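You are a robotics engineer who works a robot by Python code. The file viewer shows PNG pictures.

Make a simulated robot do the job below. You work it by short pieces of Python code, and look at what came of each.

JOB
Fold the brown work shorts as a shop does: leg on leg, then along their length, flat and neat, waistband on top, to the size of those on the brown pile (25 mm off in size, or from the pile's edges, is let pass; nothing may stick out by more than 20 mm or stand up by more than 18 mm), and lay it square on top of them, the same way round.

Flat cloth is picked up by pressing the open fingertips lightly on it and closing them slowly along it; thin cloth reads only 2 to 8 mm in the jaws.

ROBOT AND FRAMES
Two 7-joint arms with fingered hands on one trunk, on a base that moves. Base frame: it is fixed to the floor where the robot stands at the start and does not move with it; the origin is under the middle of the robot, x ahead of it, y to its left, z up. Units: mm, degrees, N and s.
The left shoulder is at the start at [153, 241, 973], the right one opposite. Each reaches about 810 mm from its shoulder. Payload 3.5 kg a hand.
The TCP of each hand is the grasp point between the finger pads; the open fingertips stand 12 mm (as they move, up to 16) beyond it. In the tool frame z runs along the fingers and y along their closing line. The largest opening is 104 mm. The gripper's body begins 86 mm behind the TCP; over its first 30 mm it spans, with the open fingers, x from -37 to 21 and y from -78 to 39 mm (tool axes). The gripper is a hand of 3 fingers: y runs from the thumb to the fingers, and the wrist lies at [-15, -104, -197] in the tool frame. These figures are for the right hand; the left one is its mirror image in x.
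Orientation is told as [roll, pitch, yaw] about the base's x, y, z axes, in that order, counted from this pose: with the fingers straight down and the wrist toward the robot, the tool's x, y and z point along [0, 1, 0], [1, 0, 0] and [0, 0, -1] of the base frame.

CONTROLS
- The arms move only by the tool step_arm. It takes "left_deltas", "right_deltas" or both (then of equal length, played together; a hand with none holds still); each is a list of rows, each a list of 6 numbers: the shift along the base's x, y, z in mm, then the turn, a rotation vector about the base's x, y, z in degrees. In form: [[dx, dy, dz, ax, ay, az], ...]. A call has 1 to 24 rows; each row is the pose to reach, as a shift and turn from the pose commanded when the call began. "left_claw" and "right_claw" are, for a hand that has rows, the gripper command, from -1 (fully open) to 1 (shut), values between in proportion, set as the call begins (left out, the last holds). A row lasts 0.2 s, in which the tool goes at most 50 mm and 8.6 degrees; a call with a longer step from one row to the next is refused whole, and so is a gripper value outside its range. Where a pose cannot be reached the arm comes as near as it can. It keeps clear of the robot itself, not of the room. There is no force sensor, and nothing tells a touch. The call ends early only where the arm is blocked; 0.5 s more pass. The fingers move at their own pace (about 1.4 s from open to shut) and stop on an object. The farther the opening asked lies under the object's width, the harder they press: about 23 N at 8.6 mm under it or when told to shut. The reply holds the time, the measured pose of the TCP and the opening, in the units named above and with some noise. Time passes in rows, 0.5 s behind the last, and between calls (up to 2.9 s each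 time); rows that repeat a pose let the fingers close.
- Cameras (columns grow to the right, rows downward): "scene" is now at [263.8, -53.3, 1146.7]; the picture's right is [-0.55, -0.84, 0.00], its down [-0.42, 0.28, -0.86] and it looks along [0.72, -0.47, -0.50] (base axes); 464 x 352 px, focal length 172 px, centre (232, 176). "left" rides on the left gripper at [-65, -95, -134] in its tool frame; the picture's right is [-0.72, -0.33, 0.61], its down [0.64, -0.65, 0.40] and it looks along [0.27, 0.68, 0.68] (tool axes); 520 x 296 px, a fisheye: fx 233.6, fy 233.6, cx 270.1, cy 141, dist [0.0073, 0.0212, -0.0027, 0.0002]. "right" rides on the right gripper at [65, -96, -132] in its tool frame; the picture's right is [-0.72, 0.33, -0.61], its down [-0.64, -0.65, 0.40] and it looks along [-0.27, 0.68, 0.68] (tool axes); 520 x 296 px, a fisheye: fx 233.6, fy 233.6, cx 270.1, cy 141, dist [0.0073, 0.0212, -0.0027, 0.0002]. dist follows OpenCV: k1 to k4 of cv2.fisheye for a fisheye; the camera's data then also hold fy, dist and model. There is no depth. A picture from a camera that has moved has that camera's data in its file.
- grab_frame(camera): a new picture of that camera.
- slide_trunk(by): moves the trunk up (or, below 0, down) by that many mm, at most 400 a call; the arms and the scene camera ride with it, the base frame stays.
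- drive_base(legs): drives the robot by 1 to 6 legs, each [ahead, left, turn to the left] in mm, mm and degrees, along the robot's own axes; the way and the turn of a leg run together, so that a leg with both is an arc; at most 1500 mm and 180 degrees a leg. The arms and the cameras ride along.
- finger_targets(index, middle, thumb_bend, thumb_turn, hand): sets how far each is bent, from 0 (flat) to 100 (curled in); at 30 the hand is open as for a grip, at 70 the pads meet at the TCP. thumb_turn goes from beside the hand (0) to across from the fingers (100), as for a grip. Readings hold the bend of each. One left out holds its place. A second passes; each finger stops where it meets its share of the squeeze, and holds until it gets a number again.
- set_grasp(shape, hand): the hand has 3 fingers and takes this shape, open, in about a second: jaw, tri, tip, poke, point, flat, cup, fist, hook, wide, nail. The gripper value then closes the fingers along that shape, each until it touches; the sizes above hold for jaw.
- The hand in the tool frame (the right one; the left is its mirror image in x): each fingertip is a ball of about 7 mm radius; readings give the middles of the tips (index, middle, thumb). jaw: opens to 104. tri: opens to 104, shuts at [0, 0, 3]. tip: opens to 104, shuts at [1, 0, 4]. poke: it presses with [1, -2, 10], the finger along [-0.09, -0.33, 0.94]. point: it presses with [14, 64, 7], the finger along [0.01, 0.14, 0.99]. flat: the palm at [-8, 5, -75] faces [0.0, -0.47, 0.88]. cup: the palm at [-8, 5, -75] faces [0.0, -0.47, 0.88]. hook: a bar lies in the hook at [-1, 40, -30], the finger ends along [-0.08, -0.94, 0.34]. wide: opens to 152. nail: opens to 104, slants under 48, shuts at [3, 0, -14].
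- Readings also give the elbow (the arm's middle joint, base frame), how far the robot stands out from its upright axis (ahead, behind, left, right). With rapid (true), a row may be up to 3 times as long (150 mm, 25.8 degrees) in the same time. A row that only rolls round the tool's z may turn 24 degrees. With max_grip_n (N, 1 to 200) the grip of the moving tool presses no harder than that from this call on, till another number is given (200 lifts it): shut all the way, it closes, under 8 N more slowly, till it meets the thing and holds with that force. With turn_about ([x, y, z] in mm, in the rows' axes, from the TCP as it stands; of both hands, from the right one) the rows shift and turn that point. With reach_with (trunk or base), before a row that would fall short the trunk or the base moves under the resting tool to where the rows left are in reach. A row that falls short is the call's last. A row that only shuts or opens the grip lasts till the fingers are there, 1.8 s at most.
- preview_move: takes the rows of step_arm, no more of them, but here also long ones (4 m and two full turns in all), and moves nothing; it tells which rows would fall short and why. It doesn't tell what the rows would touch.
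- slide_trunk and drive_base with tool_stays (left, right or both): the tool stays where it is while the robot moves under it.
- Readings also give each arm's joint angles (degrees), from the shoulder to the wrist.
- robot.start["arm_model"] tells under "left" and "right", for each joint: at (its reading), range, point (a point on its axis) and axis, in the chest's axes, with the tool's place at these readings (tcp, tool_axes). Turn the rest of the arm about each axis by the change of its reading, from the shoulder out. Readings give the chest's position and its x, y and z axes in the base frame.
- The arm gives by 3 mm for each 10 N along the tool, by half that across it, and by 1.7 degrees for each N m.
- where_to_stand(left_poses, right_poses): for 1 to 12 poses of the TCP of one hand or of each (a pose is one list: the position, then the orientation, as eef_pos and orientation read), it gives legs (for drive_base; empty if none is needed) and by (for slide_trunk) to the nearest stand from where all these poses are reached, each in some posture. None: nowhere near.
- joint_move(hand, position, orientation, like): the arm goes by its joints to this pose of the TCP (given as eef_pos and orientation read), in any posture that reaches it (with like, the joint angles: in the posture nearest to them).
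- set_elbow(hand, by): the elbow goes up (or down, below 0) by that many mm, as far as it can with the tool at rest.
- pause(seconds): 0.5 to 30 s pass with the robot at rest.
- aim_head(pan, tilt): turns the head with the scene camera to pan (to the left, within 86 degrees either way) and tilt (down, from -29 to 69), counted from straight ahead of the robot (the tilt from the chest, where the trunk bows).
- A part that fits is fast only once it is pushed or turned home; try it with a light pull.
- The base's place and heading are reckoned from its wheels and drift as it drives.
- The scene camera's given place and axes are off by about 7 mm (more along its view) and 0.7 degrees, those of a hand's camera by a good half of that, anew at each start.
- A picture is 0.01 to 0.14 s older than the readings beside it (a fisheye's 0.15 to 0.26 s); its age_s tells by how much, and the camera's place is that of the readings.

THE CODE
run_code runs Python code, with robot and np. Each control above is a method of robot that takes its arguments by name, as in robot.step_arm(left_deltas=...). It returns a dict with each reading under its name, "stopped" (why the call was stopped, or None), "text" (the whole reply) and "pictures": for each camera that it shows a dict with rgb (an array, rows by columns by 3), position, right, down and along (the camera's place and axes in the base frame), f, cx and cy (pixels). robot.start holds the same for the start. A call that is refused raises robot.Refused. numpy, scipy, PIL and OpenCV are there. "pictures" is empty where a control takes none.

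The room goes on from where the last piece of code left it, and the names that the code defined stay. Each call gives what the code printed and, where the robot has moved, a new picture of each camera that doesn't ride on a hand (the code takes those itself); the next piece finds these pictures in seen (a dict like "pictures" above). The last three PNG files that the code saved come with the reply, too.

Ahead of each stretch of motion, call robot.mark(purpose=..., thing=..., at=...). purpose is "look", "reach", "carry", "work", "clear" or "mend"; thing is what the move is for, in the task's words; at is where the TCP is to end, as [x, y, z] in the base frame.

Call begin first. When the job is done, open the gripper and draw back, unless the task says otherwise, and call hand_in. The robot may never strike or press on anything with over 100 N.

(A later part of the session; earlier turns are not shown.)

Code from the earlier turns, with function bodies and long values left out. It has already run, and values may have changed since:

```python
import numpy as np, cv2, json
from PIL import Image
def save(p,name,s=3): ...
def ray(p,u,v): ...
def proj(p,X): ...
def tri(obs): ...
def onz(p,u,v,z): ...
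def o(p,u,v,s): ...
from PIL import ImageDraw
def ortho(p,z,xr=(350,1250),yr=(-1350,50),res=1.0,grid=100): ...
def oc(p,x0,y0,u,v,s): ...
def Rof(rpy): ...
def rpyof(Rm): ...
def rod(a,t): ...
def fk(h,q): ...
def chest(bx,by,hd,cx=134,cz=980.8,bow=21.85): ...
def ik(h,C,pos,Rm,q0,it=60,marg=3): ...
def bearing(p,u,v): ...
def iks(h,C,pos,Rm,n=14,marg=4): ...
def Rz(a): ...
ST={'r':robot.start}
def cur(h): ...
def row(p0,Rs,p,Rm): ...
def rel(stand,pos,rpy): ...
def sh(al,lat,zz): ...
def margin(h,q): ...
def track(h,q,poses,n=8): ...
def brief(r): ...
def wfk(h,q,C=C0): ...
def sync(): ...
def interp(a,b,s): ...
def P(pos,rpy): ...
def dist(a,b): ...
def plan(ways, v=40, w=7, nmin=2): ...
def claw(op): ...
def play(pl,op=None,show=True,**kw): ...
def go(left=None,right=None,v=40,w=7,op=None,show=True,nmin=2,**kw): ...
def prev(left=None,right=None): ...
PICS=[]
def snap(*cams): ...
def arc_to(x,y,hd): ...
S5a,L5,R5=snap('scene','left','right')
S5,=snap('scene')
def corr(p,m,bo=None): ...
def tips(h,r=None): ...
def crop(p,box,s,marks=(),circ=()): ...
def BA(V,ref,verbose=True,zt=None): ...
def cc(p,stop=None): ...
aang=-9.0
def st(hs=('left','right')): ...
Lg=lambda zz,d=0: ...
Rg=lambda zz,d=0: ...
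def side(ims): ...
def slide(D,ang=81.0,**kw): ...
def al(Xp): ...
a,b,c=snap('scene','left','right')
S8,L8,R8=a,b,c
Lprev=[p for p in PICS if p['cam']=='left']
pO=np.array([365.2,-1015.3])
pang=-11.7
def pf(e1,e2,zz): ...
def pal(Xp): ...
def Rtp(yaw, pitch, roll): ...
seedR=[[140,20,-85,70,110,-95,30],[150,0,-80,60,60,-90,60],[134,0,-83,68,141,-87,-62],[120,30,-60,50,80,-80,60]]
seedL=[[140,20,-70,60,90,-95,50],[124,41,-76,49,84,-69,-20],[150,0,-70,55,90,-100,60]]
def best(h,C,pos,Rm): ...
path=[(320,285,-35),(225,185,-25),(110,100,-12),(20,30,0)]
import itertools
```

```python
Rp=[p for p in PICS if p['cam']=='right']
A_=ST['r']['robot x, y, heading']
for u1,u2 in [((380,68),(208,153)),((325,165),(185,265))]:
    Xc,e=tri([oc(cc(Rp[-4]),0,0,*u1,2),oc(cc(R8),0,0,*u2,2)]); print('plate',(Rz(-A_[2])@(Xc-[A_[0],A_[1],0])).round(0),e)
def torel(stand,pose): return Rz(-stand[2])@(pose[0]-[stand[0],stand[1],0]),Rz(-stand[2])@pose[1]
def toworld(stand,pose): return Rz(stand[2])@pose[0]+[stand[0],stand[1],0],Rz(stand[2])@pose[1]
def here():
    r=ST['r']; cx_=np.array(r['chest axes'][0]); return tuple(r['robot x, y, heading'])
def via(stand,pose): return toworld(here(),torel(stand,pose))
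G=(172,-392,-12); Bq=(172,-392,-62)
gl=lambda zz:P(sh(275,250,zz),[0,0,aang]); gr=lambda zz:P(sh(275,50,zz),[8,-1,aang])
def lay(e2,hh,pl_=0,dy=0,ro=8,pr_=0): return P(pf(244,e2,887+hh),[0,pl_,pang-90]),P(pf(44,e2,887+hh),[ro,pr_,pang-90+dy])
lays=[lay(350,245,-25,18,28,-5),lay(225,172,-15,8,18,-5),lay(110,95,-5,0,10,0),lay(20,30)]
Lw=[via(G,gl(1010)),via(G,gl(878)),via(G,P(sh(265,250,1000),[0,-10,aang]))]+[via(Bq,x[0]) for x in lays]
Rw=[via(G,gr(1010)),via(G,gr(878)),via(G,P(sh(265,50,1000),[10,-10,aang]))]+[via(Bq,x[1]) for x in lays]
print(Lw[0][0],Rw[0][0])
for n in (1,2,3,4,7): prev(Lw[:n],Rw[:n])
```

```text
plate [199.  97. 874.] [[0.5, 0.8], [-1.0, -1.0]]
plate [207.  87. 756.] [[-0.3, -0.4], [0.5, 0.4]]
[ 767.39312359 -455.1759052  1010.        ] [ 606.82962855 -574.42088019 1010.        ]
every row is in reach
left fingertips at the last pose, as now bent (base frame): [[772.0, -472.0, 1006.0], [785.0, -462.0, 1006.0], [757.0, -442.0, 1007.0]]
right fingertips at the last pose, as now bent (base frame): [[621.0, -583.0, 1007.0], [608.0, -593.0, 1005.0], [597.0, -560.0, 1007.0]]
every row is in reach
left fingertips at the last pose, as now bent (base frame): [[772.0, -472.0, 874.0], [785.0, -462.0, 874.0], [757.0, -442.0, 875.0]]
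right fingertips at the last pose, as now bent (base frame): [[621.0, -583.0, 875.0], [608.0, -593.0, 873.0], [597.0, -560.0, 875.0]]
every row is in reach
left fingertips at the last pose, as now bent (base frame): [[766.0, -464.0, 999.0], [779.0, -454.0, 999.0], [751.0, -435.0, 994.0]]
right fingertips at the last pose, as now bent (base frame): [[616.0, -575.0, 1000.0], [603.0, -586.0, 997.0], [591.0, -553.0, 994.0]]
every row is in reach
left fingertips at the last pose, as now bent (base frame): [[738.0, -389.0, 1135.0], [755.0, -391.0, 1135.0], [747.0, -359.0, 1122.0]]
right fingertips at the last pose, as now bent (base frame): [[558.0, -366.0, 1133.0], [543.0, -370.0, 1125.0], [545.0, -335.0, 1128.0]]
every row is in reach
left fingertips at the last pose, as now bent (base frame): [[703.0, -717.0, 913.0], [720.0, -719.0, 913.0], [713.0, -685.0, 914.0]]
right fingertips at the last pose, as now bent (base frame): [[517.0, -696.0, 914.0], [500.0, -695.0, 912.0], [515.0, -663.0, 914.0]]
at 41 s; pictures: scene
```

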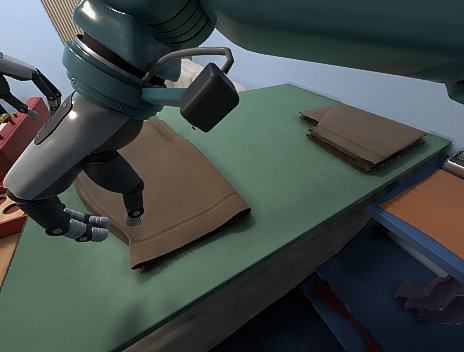

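```python
robot.mark(purpose="reach",thing="the second fold line of the shorts",at=[float(x) for x in sh(275,250,878)])
go(via(G,gl(1030)),via(G,gr(1030)),op={'left':60,'right':60},w=8,show=False); st()
leg=arc_to(*G); print(leg)
r=robot.drive_base(legs=[leg]); brief(r); sync()
S9,L9,R9=snap('scene','left','right'); save(S9,'scene.png',3)
side([crop(L9,(130,0,520,296),2),crop(R9,(0,0,390,296),2)]).save('b.png')
side([ortho(cc(L9),872,xr=(480,1080),yr=(-600,-180),res=0.7,grid=50),ortho(cc(R9),872,xr=(480,1080),yr=(-600,-180),res=0.7,grid=50)]).save('a.png')
```

```text
left err [-0.2 -0.6  0.7] [ 0.2  0.1 -0.2] pos [ 767.2 -455.8 1030.7] op 61.6 bend [47.0, 47.0, 45.0, 100.0] tipz [1019.3 1019.6 1019.9] elb [781.0, -142.9, 1068.0]
right err [-0.1  0.5  0.3] [ 0.1  0.1 -0.2] pos [ 606.7 -573.9 1030.3] op 58.2 bend [47.0, 47.0, 50.0, 100.0] tipz [1020.9 1018.3 1018.9] elb [237.0, -541.0, 1164.0]
[136.7991227083178, -277.0065181978518, 44.4]
stopped None | clock 47.0 | left_eef_pos [819.4, -265.9, 1030.4] | left_orientation [0.0, 0.2, -9.4] | left_opening 61.6 | left_joint angles [134.7, 47.4, -71.1, 94.6, 80.0, -100.2, 46.9] | left_elbow [611.0, -32.0, 1067.0] | right_eef_pos [786.6, -462.7, 1030.1] | right_orientation [7.9, -0.9, -9.2] | right_opening 58.2 | right_joint angles [152.2, 3.5, -98.7, 70.8, 98.3, -75.3, 68.7] | right_elbow [499.0, -698.0, 1165.0] | robot x, y, heading [167.7, -389.9, -12.2] | chest position [300.6, -419.5, 979.6] |
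at 47 s; pictures: scene, scene.png, b.png, a.png
```

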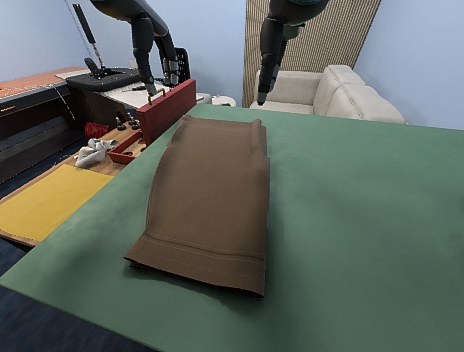

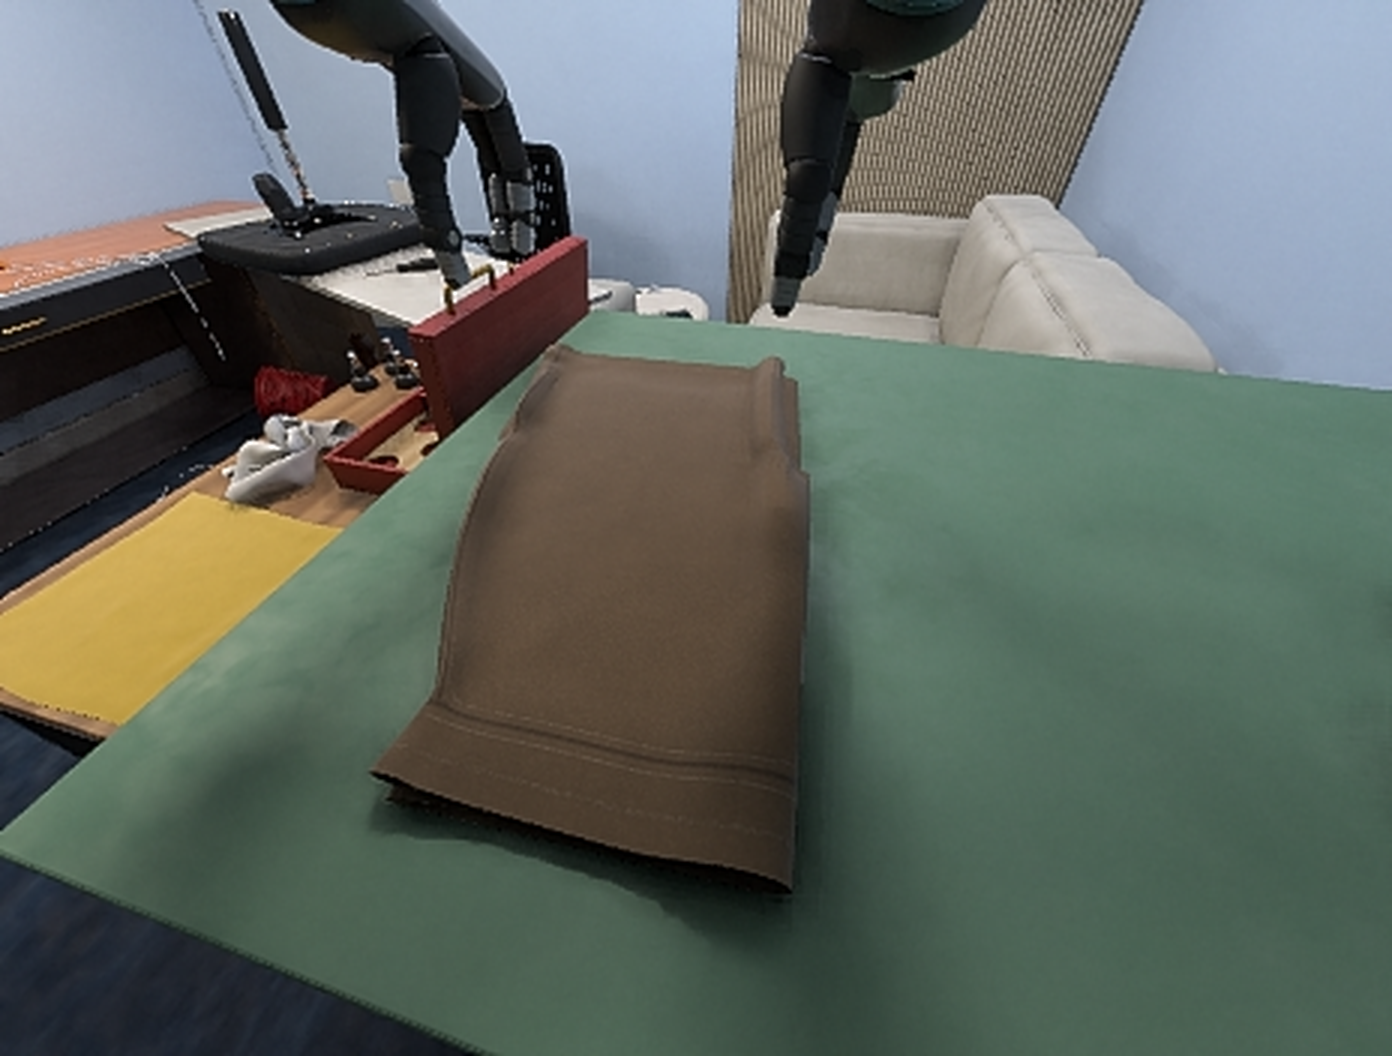

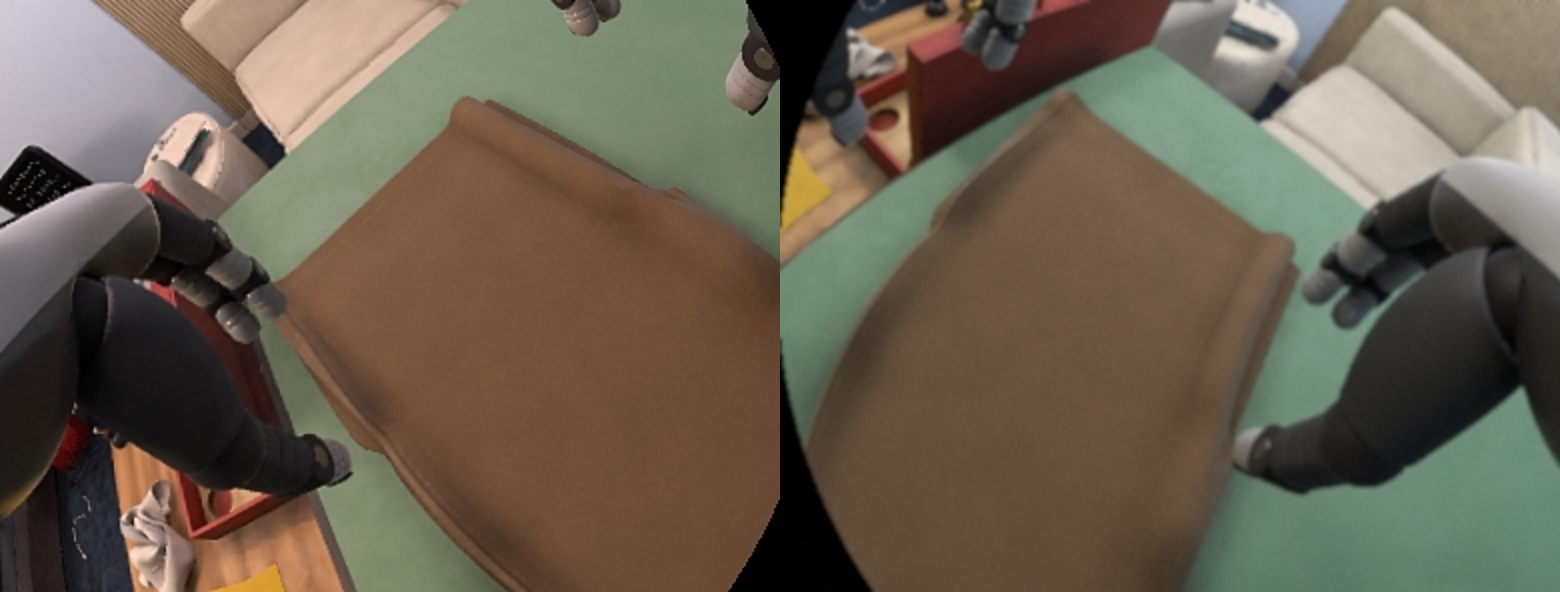

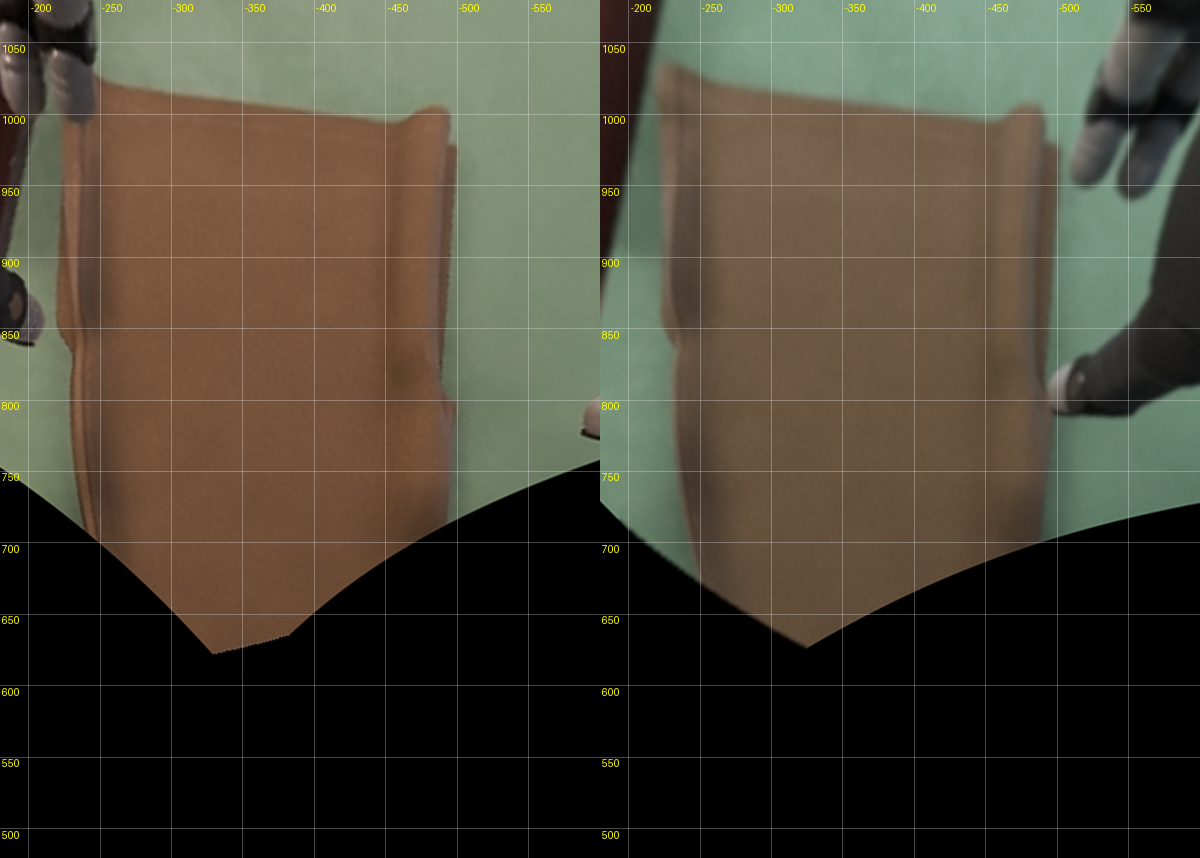

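```python
q=cc(S9)
for n,uv,zz in [('waist fold',(792,888),872),('waist mid',(600,838),872),('waist out top',(371,772),878),('waist out low',(387,797),868),('hem mid',(660,362),870),('crotch',(806,474),872),('side',(470,510),872)]:
    Xp=onz(*o(q,*uv,3),zz); print(n,Xp.round(1),al(Xp))
print('wtop',tri([o(q,371,772,3),o(cc(S8),395,806,3)]),'wfold',tri([o(q,792,888,3),o(cc(S8),752,630,3)]))
print('hem',al([1006,-360]),al([1018,-280]),al([993,-450]),'edges',al([810,-231]),al([790,-496]),al([830,-488]))
print('surface z: hem pt',tri([oc(cc(L9),130,0,447,130,2),oc(cc(R9),0,0,1258-780,233,2)]),'crest',tri([oc(cc(L9),130,0,462,97,2),oc(cc(R9),0,0,1283-780,233,2)]))
# pile in its own frame, from the left camera's view from above
def orthoP(p,zz,e1r=(-50,360),e2r=(-60,340),res=0.4,grid=50):
    a1=np.arange(e1r[1],e1r[0],-res);a2=np.arange(e2r[1],e2r[0],-res);E1,E2=np.meshgrid(a1,a2,indexing='ij');an=np.radians(pang)
    W=np.stack([pO[0]+E1*np.cos(an)-E2*np.sin(an),pO[1]+E1*np.sin(an)+E2*np.cos(an),np.full_like(E1,zz)],-1)
    uv=proj(p,W).astype(np.float32); im=cv2.remap(p['rgb'],uv[...,0],uv[...,1],cv2.INTER_CUBIC)
    im=Image.fromarray(np.clip(im.astype(float)*1.4,0,255).astype(np.uint8)); d=ImageDraw.Draw(im,'RGBA')
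    for x in range(int(np.ceil(e1r[0]/grid)*grid),e1r[1],grid):
        r_=(e1r[1]-x)/res; d.line([(0,r_),(im.width,r_)],fill=(255,255,255,70)); d.text((2,r_),str(x),fill=(255,255,0,255))
    for y in range(int(np.ceil(e2r[0]/grid)*grid),e2r[1],grid):
        c_=(e2r[1]-y)/res; d.line([(c_,0),(c_,im.height)],fill=(255,255,255,70)); d.text((c_+2,2),str(y),fill=(255,255,0,255))
    return im
side([orthoP(cc(L5),887,res=0.5),orthoP(cc(S5),887,res=0.5)]).save('a.png')
im=crop(S5,(210,110,385,250),8); Image.fromarray(np.clip(np.array(im)*1.8,0,255).astype(np.uint8)).save('b.png')
```

```text
waist fold [ 510.1 -460.9  872. ] [-0.8  5.8]
waist mid [ 524.1 -378.   872. ] [ 0.  89.8]
waist out top [ 543.9 -266.5  878. ] [  2.2 203. ]
waist out low [ 536.9 -273.7  868. ] [ -3.7 194.9]
hem mid [1004.7 -352.7  870. ] [470.7 190. ]
crotch [ 798.6 -495.4  872. ] [289.6  16.8]
side [ 738.7 -237.2  872. ] [190.  262.5]
wtop (array([ 543. , -268.9,  882.7]), [[-0.1, -0.6], [0.6, 0.3]]) wfold (array([ 510.7, -460.4,  872.9]), [[-0.4, -0.8], [0.5, 0.2]])
hem [473.2 183. ] [472.5 263.9] [474.4  92.1] edges [259.4 279.7] [281.1  14.9] [319.4  29. ]
surface z: hem pt (array([ 993.7, -454.8,  869.4]), [[-0.1, -0.1], [-0.1, 0.1]]) crest (array([ 961.3, -465.6,  915.6]), [[-0.2, -0.2], [-0.2, 0.3]])
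at 47 s; pictures: a.png, b.png
```

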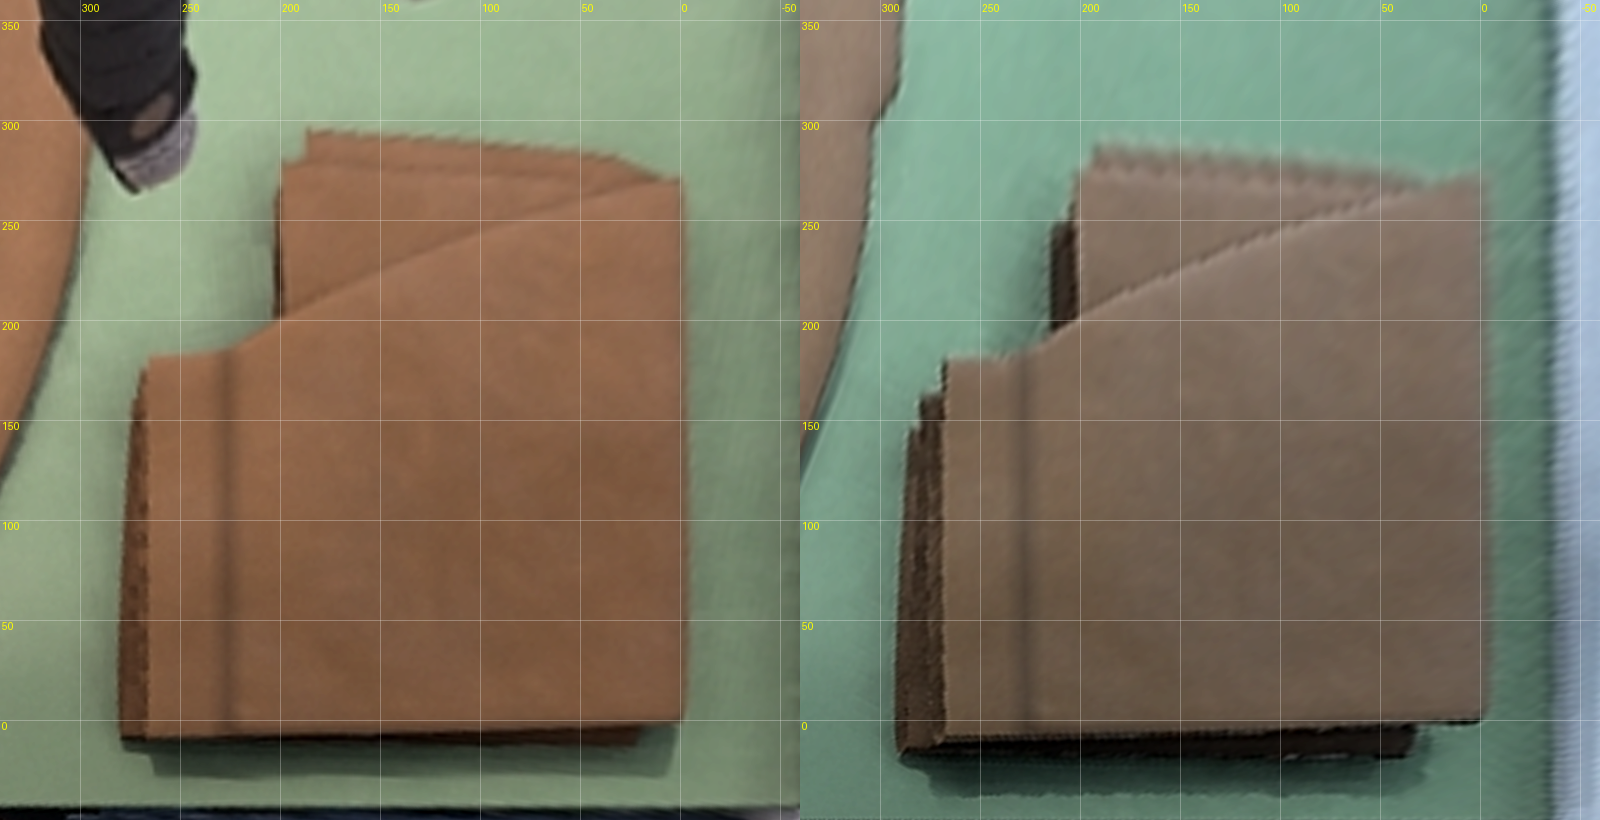

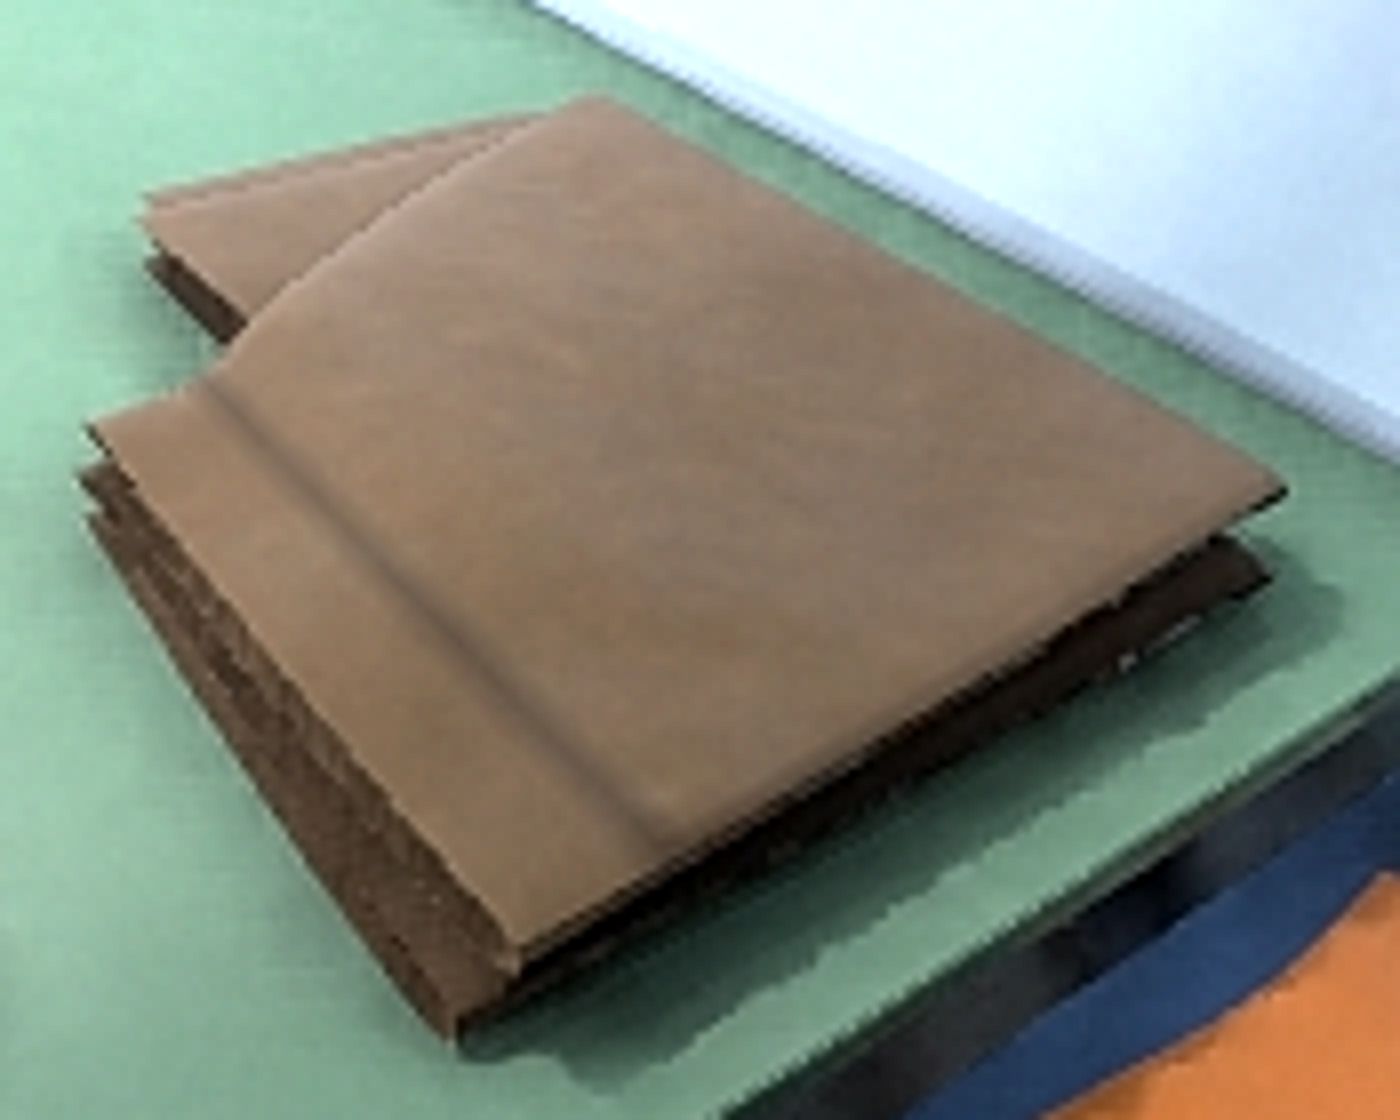

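```python
gl=lambda zz:P(sh(273,250,zz),[0,0,aang]); gr=lambda zz:P(sh(273,64,zz),[7,-1,aang])
robot.mark(purpose="reach",thing="the second fold line of the shorts",at=[float(x) for x in sh(273,250,874)])
go([gl(895),gl(879)],[gr(895),gr(879)],v=30,show=False); st()
go(gl(874),gr(874.5),show=False); st()
a,b,c=snap('scene','left','right')
side([crop(b,(190,70,410,290),3),crop(c,(110,70,330,290),3)]).save('a.png')
crop(a,(130,90,300,220),7).save('b.png')
```

```text
left err [-0.3 -0.  -0.1] [0.  0.1 0.1] pos [ 818.4 -262.5  878.9] op 61.6 bend [47.0, 47.0, 45.0, 100.0] tipz [867.5 867.8 868.1] elb [598.0, 8.0, 996.0]
right err [-0.3  0.1  0.5] [ 0.3 -0.1 -0.2] pos [ 789.4 -446.1  879.5] op 58.2 bend [47.0, 47.0, 49.0, 100.0] tipz [870.1 867.7 868. ] elb [530.0, -703.0, 1118.0]
left err [-0.3 -0.1  1.7] [-0.  -0.1  0.1] pos [ 818.4 -262.6  875.7] op 59.9 bend [47.0, 47.0, 47.0, 100.0] tipz [864.5 864.8 864.7] elb [598.0, 9.0, 994.0]
right err [-0.2 -0.1  1.7] [ 0.2 -0.3 -0.1] pos [ 789.5 -446.3  876.2] op 59.3 bend [47.0, 47.0, 48.0, 100.0] tipz [867.  864.6 864.5] elb [531.0, -703.0, 1116.0]
at 50 s; pictures: scene, a.png, b.png
```

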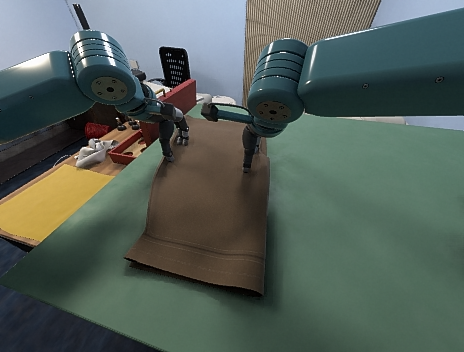

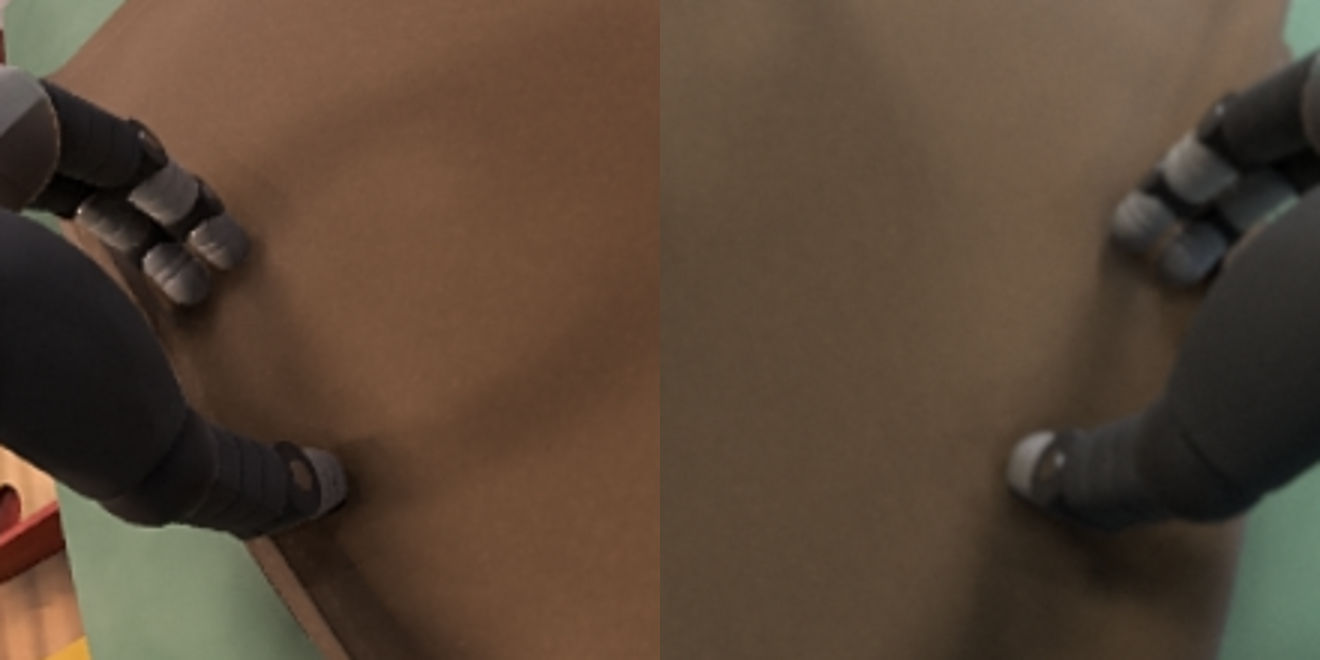

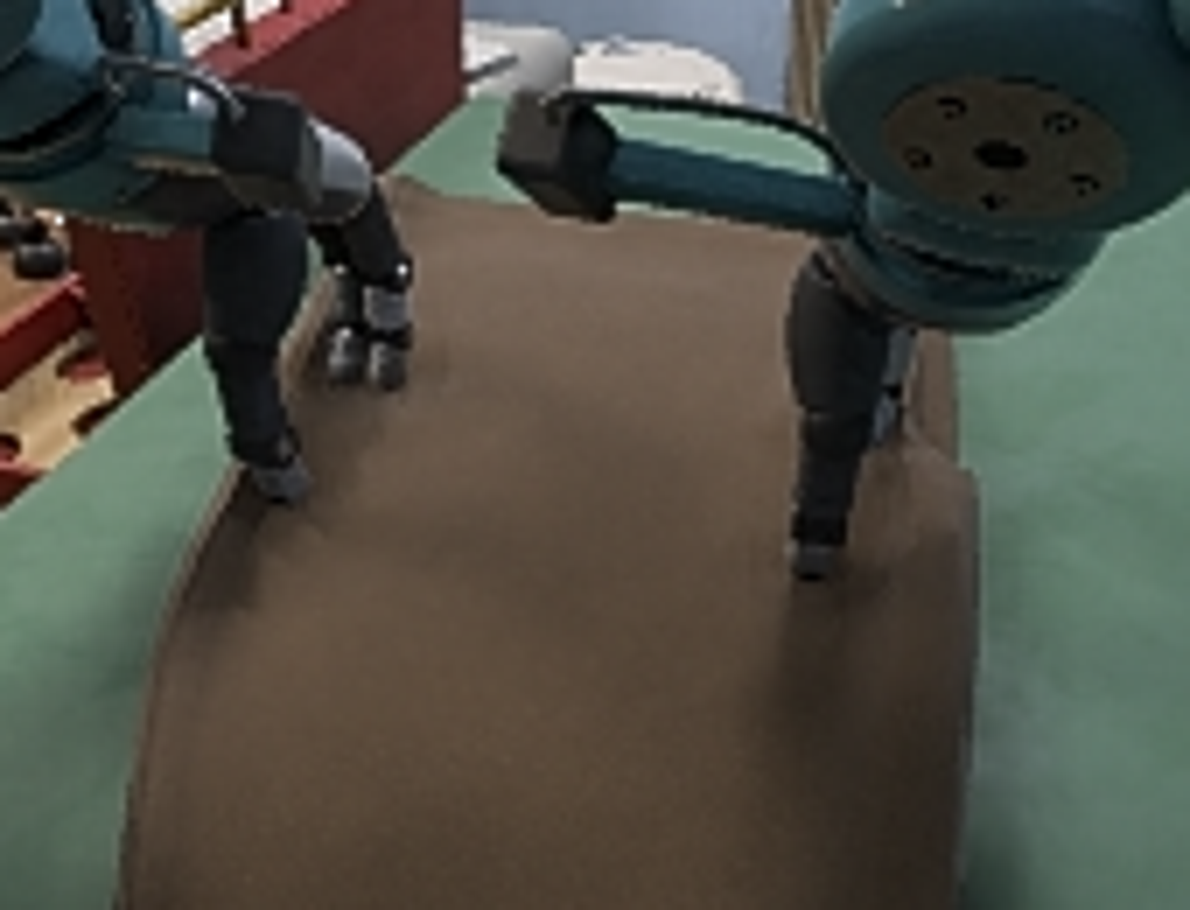

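```python
S10=a
robot.mark(purpose="work",thing="pinch up the second fold of the shorts",at=[float(x) for x in sh(273,250,873)])
for opn in (48,36):
    go(gl(873),gr(873.5),op={'left':opn,'right':opn},nmin=2,show=False); st()
a,b,c=snap('scene','left','right')
side([crop(b,(190,70,410,290),3),crop(c,(110,70,330,290),3)]).save('a.png')
side([crop(S10,(115,105,280,305),4),crop(a,(115,105,280,305),4)]).save('b.png')
```

```text
left err [-0.2 -0.4  1.2] [0.  0.  0.1] pos [ 818.5 -262.9  874.2] op 35.6 bend [62.0, 56.0, 60.0, 100.0] tipz [865.5 863.4 867.4] elb [598.0, 9.0, 994.0]
right err [ 0.2 -0.2  1.2] [ 0.3 -0.2 -0.1] pos [ 789.9 -446.4  874.7] op 36.0 bend [64.0, 55.0, 61.0, 100.0] tipz [867.4 864.4 868.2] elb [531.0, -703.0, 1116.0]
left err [-0.6 -0.6  2.6] [-0.  -0.1  0. ] pos [ 818.1 -263.1  875.6] op 35.9 bend [56.0, 56.0, 56.0, 100.0] tipz [864.  864.5 865.6] elb [598.0, 9.0, 994.0]
right err [ 0.2 -0.3  2.5] [ 0.3 -0.4 -0.2] pos [ 789.9 -446.5  876. ] op 35.4 bend [57.0, 56.0, 57.0, 100.0] tipz [866.1 864.6 864.8] elb [531.0, -703.0, 1116.0]
at 52 s; pictures: scene, a.png, b.png
```

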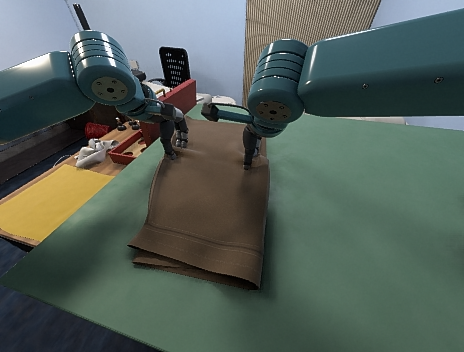

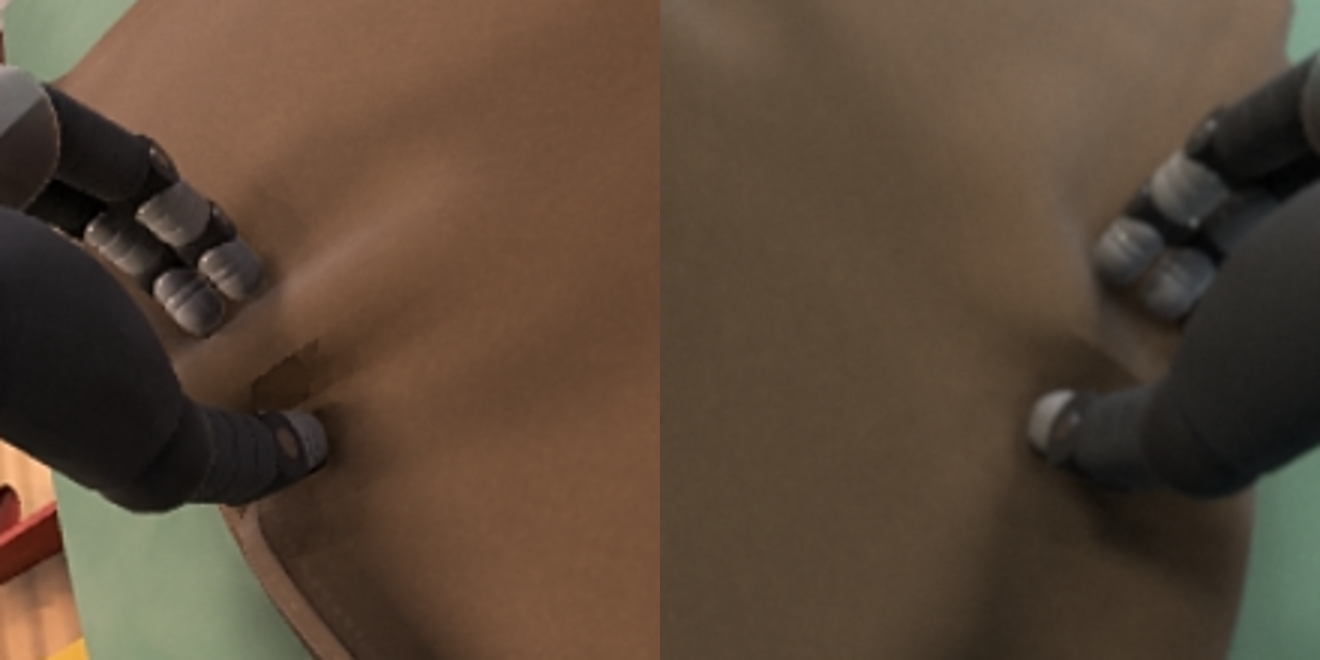

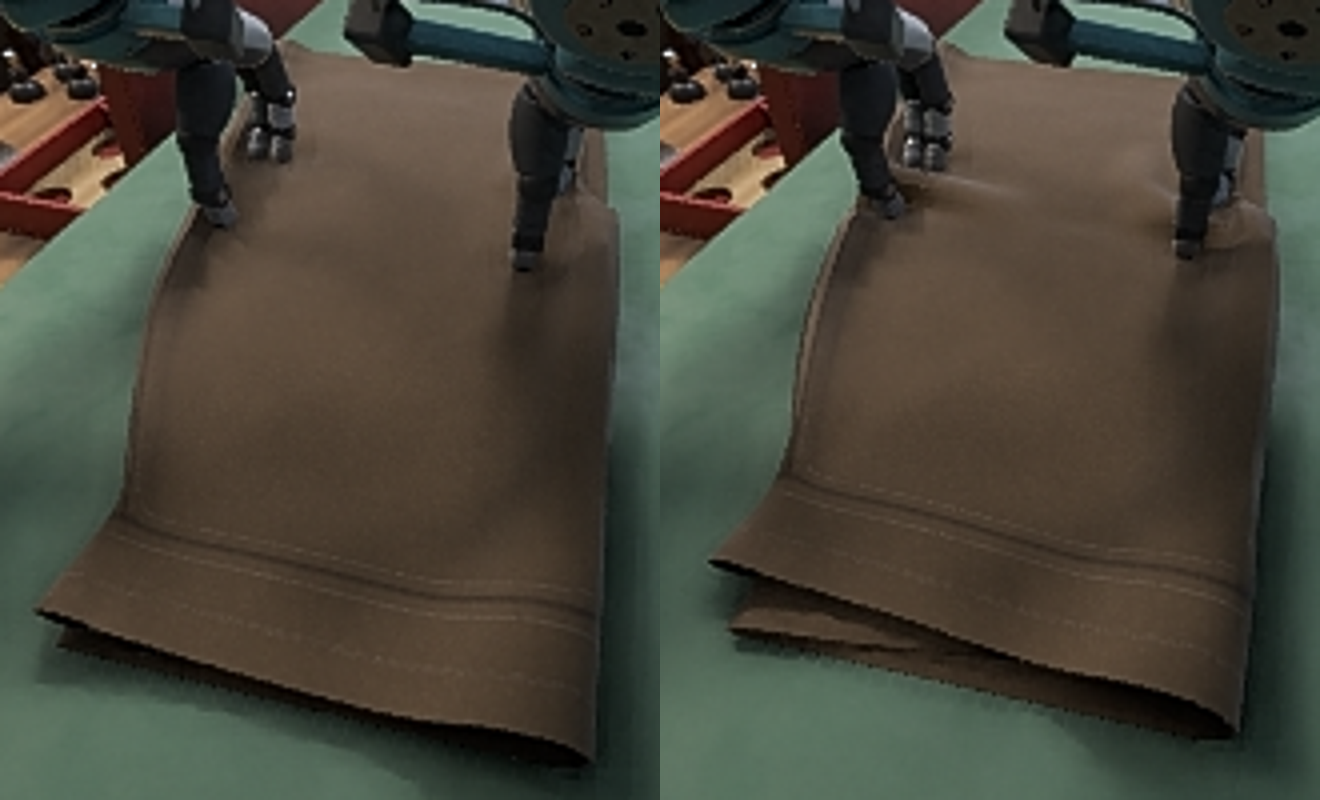

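```python
S11,L11,R11=a,b,c
L10=[p for p in PICS if p['cam']=='left'][-2]; R10=[p for p in PICS if p['cam']=='right'][-2]
side([crop(L10,(150,0,400,150),3),crop(L11,(150,0,400,150),3)]).save('a.png')
side([crop(R10,(100,0,350,150),3),crop(R11,(100,0,350,150),3)]).save('c.png')
side([ortho(cc(S10),868,xr=(480,680),yr=(-500,-240),res=0.4,grid=20),ortho(cc(S11),868,xr=(480,680),yr=(-500,-240),res=0.4,grid=20)]).save('b.png')
```

```text
at 52 s; pictures: a.png, c.png, b.png
```

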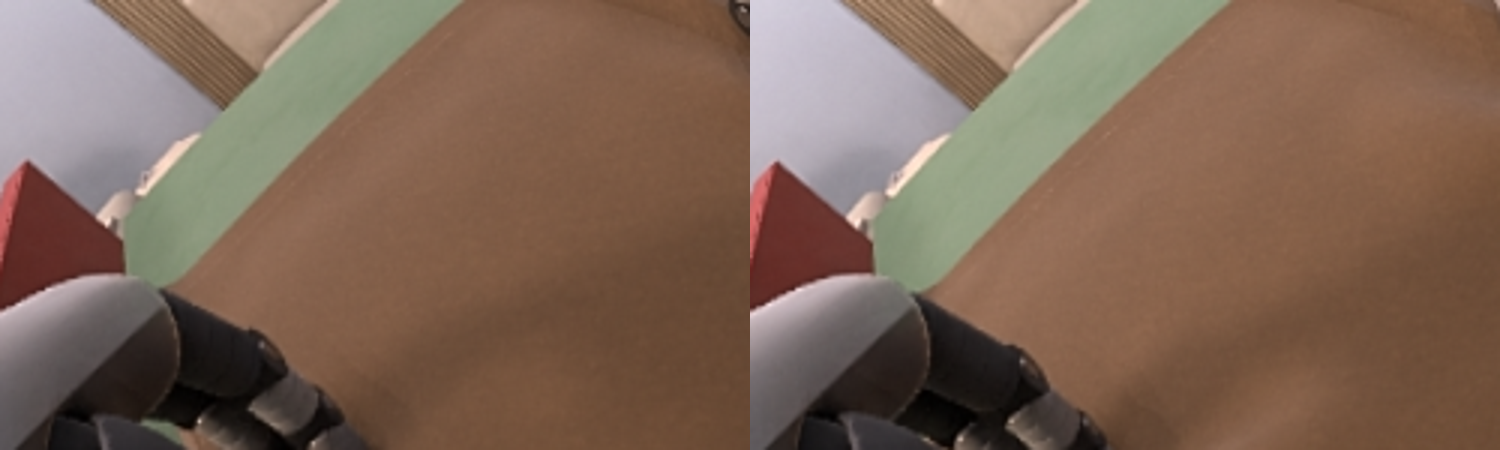

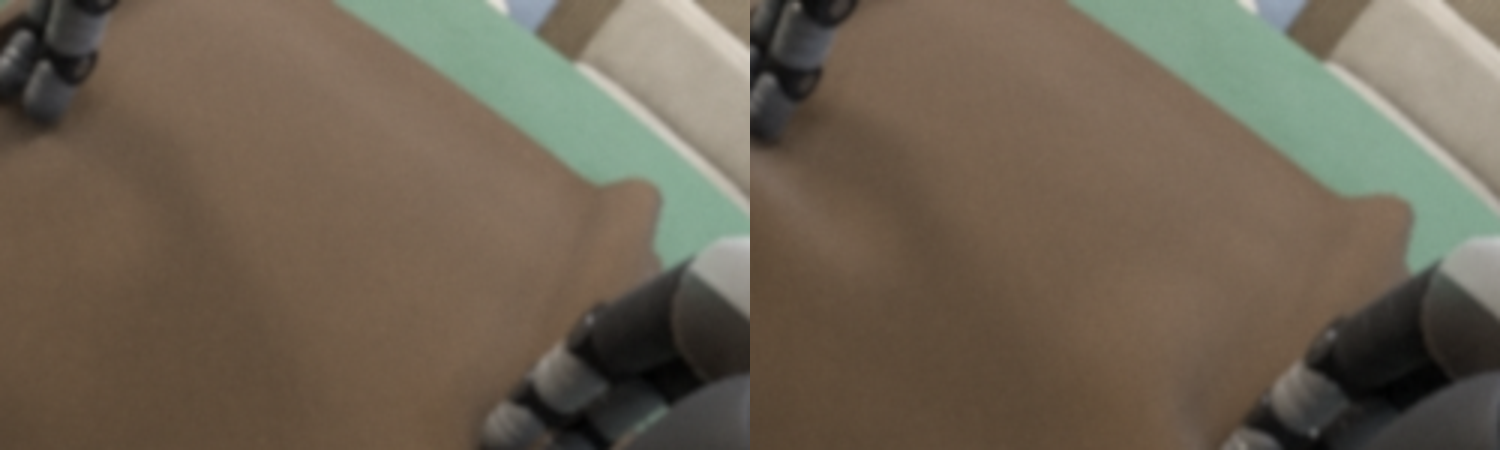

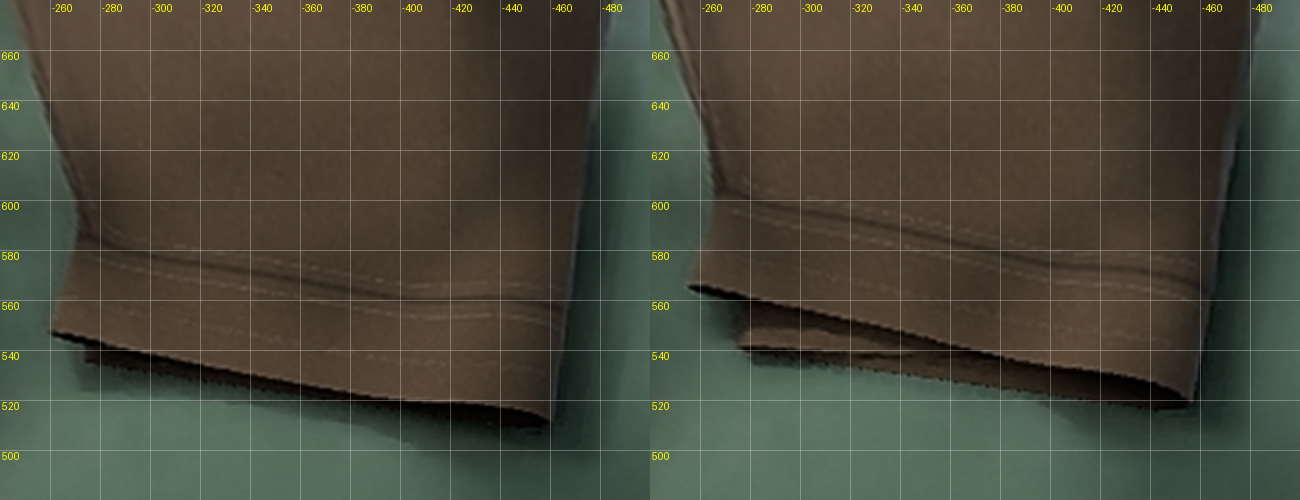

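```python
go(gl(871.3),gr(871.8),nmin=1,show=False); st()
go(gl(871.3),gr(871.8),op={'left':0,'right':0},nmin=6,show=False,max_grip_n=7.5); st()
a,b,c=snap('scene','left','right')
side([crop(b,(190,70,410,290),3),crop(c,(110,70,330,290),3)]).save('a.png')
side([crop(S11,(115,105,280,305),4),crop(a,(115,105,280,305),4)]).save('b.png')
side([ortho(cc(S11),868,xr=(480,680),yr=(-500,-240),res=0.4,grid=20),ortho(cc(a),868,xr=(480,680),yr=(-500,-240),res=0.4,grid=20)]).save('c.png')
```

```text
left err [-0.8 -0.6  4. ] [-0.  -0.3 -0. ] pos [ 817.9 -263.1  875.3] op 36.7 bend [56.0, 56.0, 56.0, 100.0] tipz [864.5 864.3 865.2] elb [598.0, 9.0, 994.0]
right err [ 0.5 -0.1  3.5] [-0.1 -0.3 -0.2] pos [ 790.2 -446.3  875.3] op 38.2 bend [57.0, 57.0, 53.0, 100.0] tipz [865.4 864.  865.5] elb [532.0, -701.0, 1115.0]
left err [ 0.6 -1.1  4.8] [-0.1 -0.3  0.1] pos [ 819.3 -263.6  876.1] op 4.7 bend [68.0, 69.0, 66.0, 100.0] tipz [864.9 864.4 865.2] elb [598.0, 9.0, 994.0]
right err [ 0.7 -0.7  3.1] [-0.2 -0.3 -0.1] pos [ 790.4 -446.9  874.9] op 17.4 bend [69.0, 64.0, 63.0, 100.0] tipz [866.2 864.3 865.7] elb [532.0, -701.0, 1115.0]
at 55 s; pictures: scene, a.png, b.png, c.png
```

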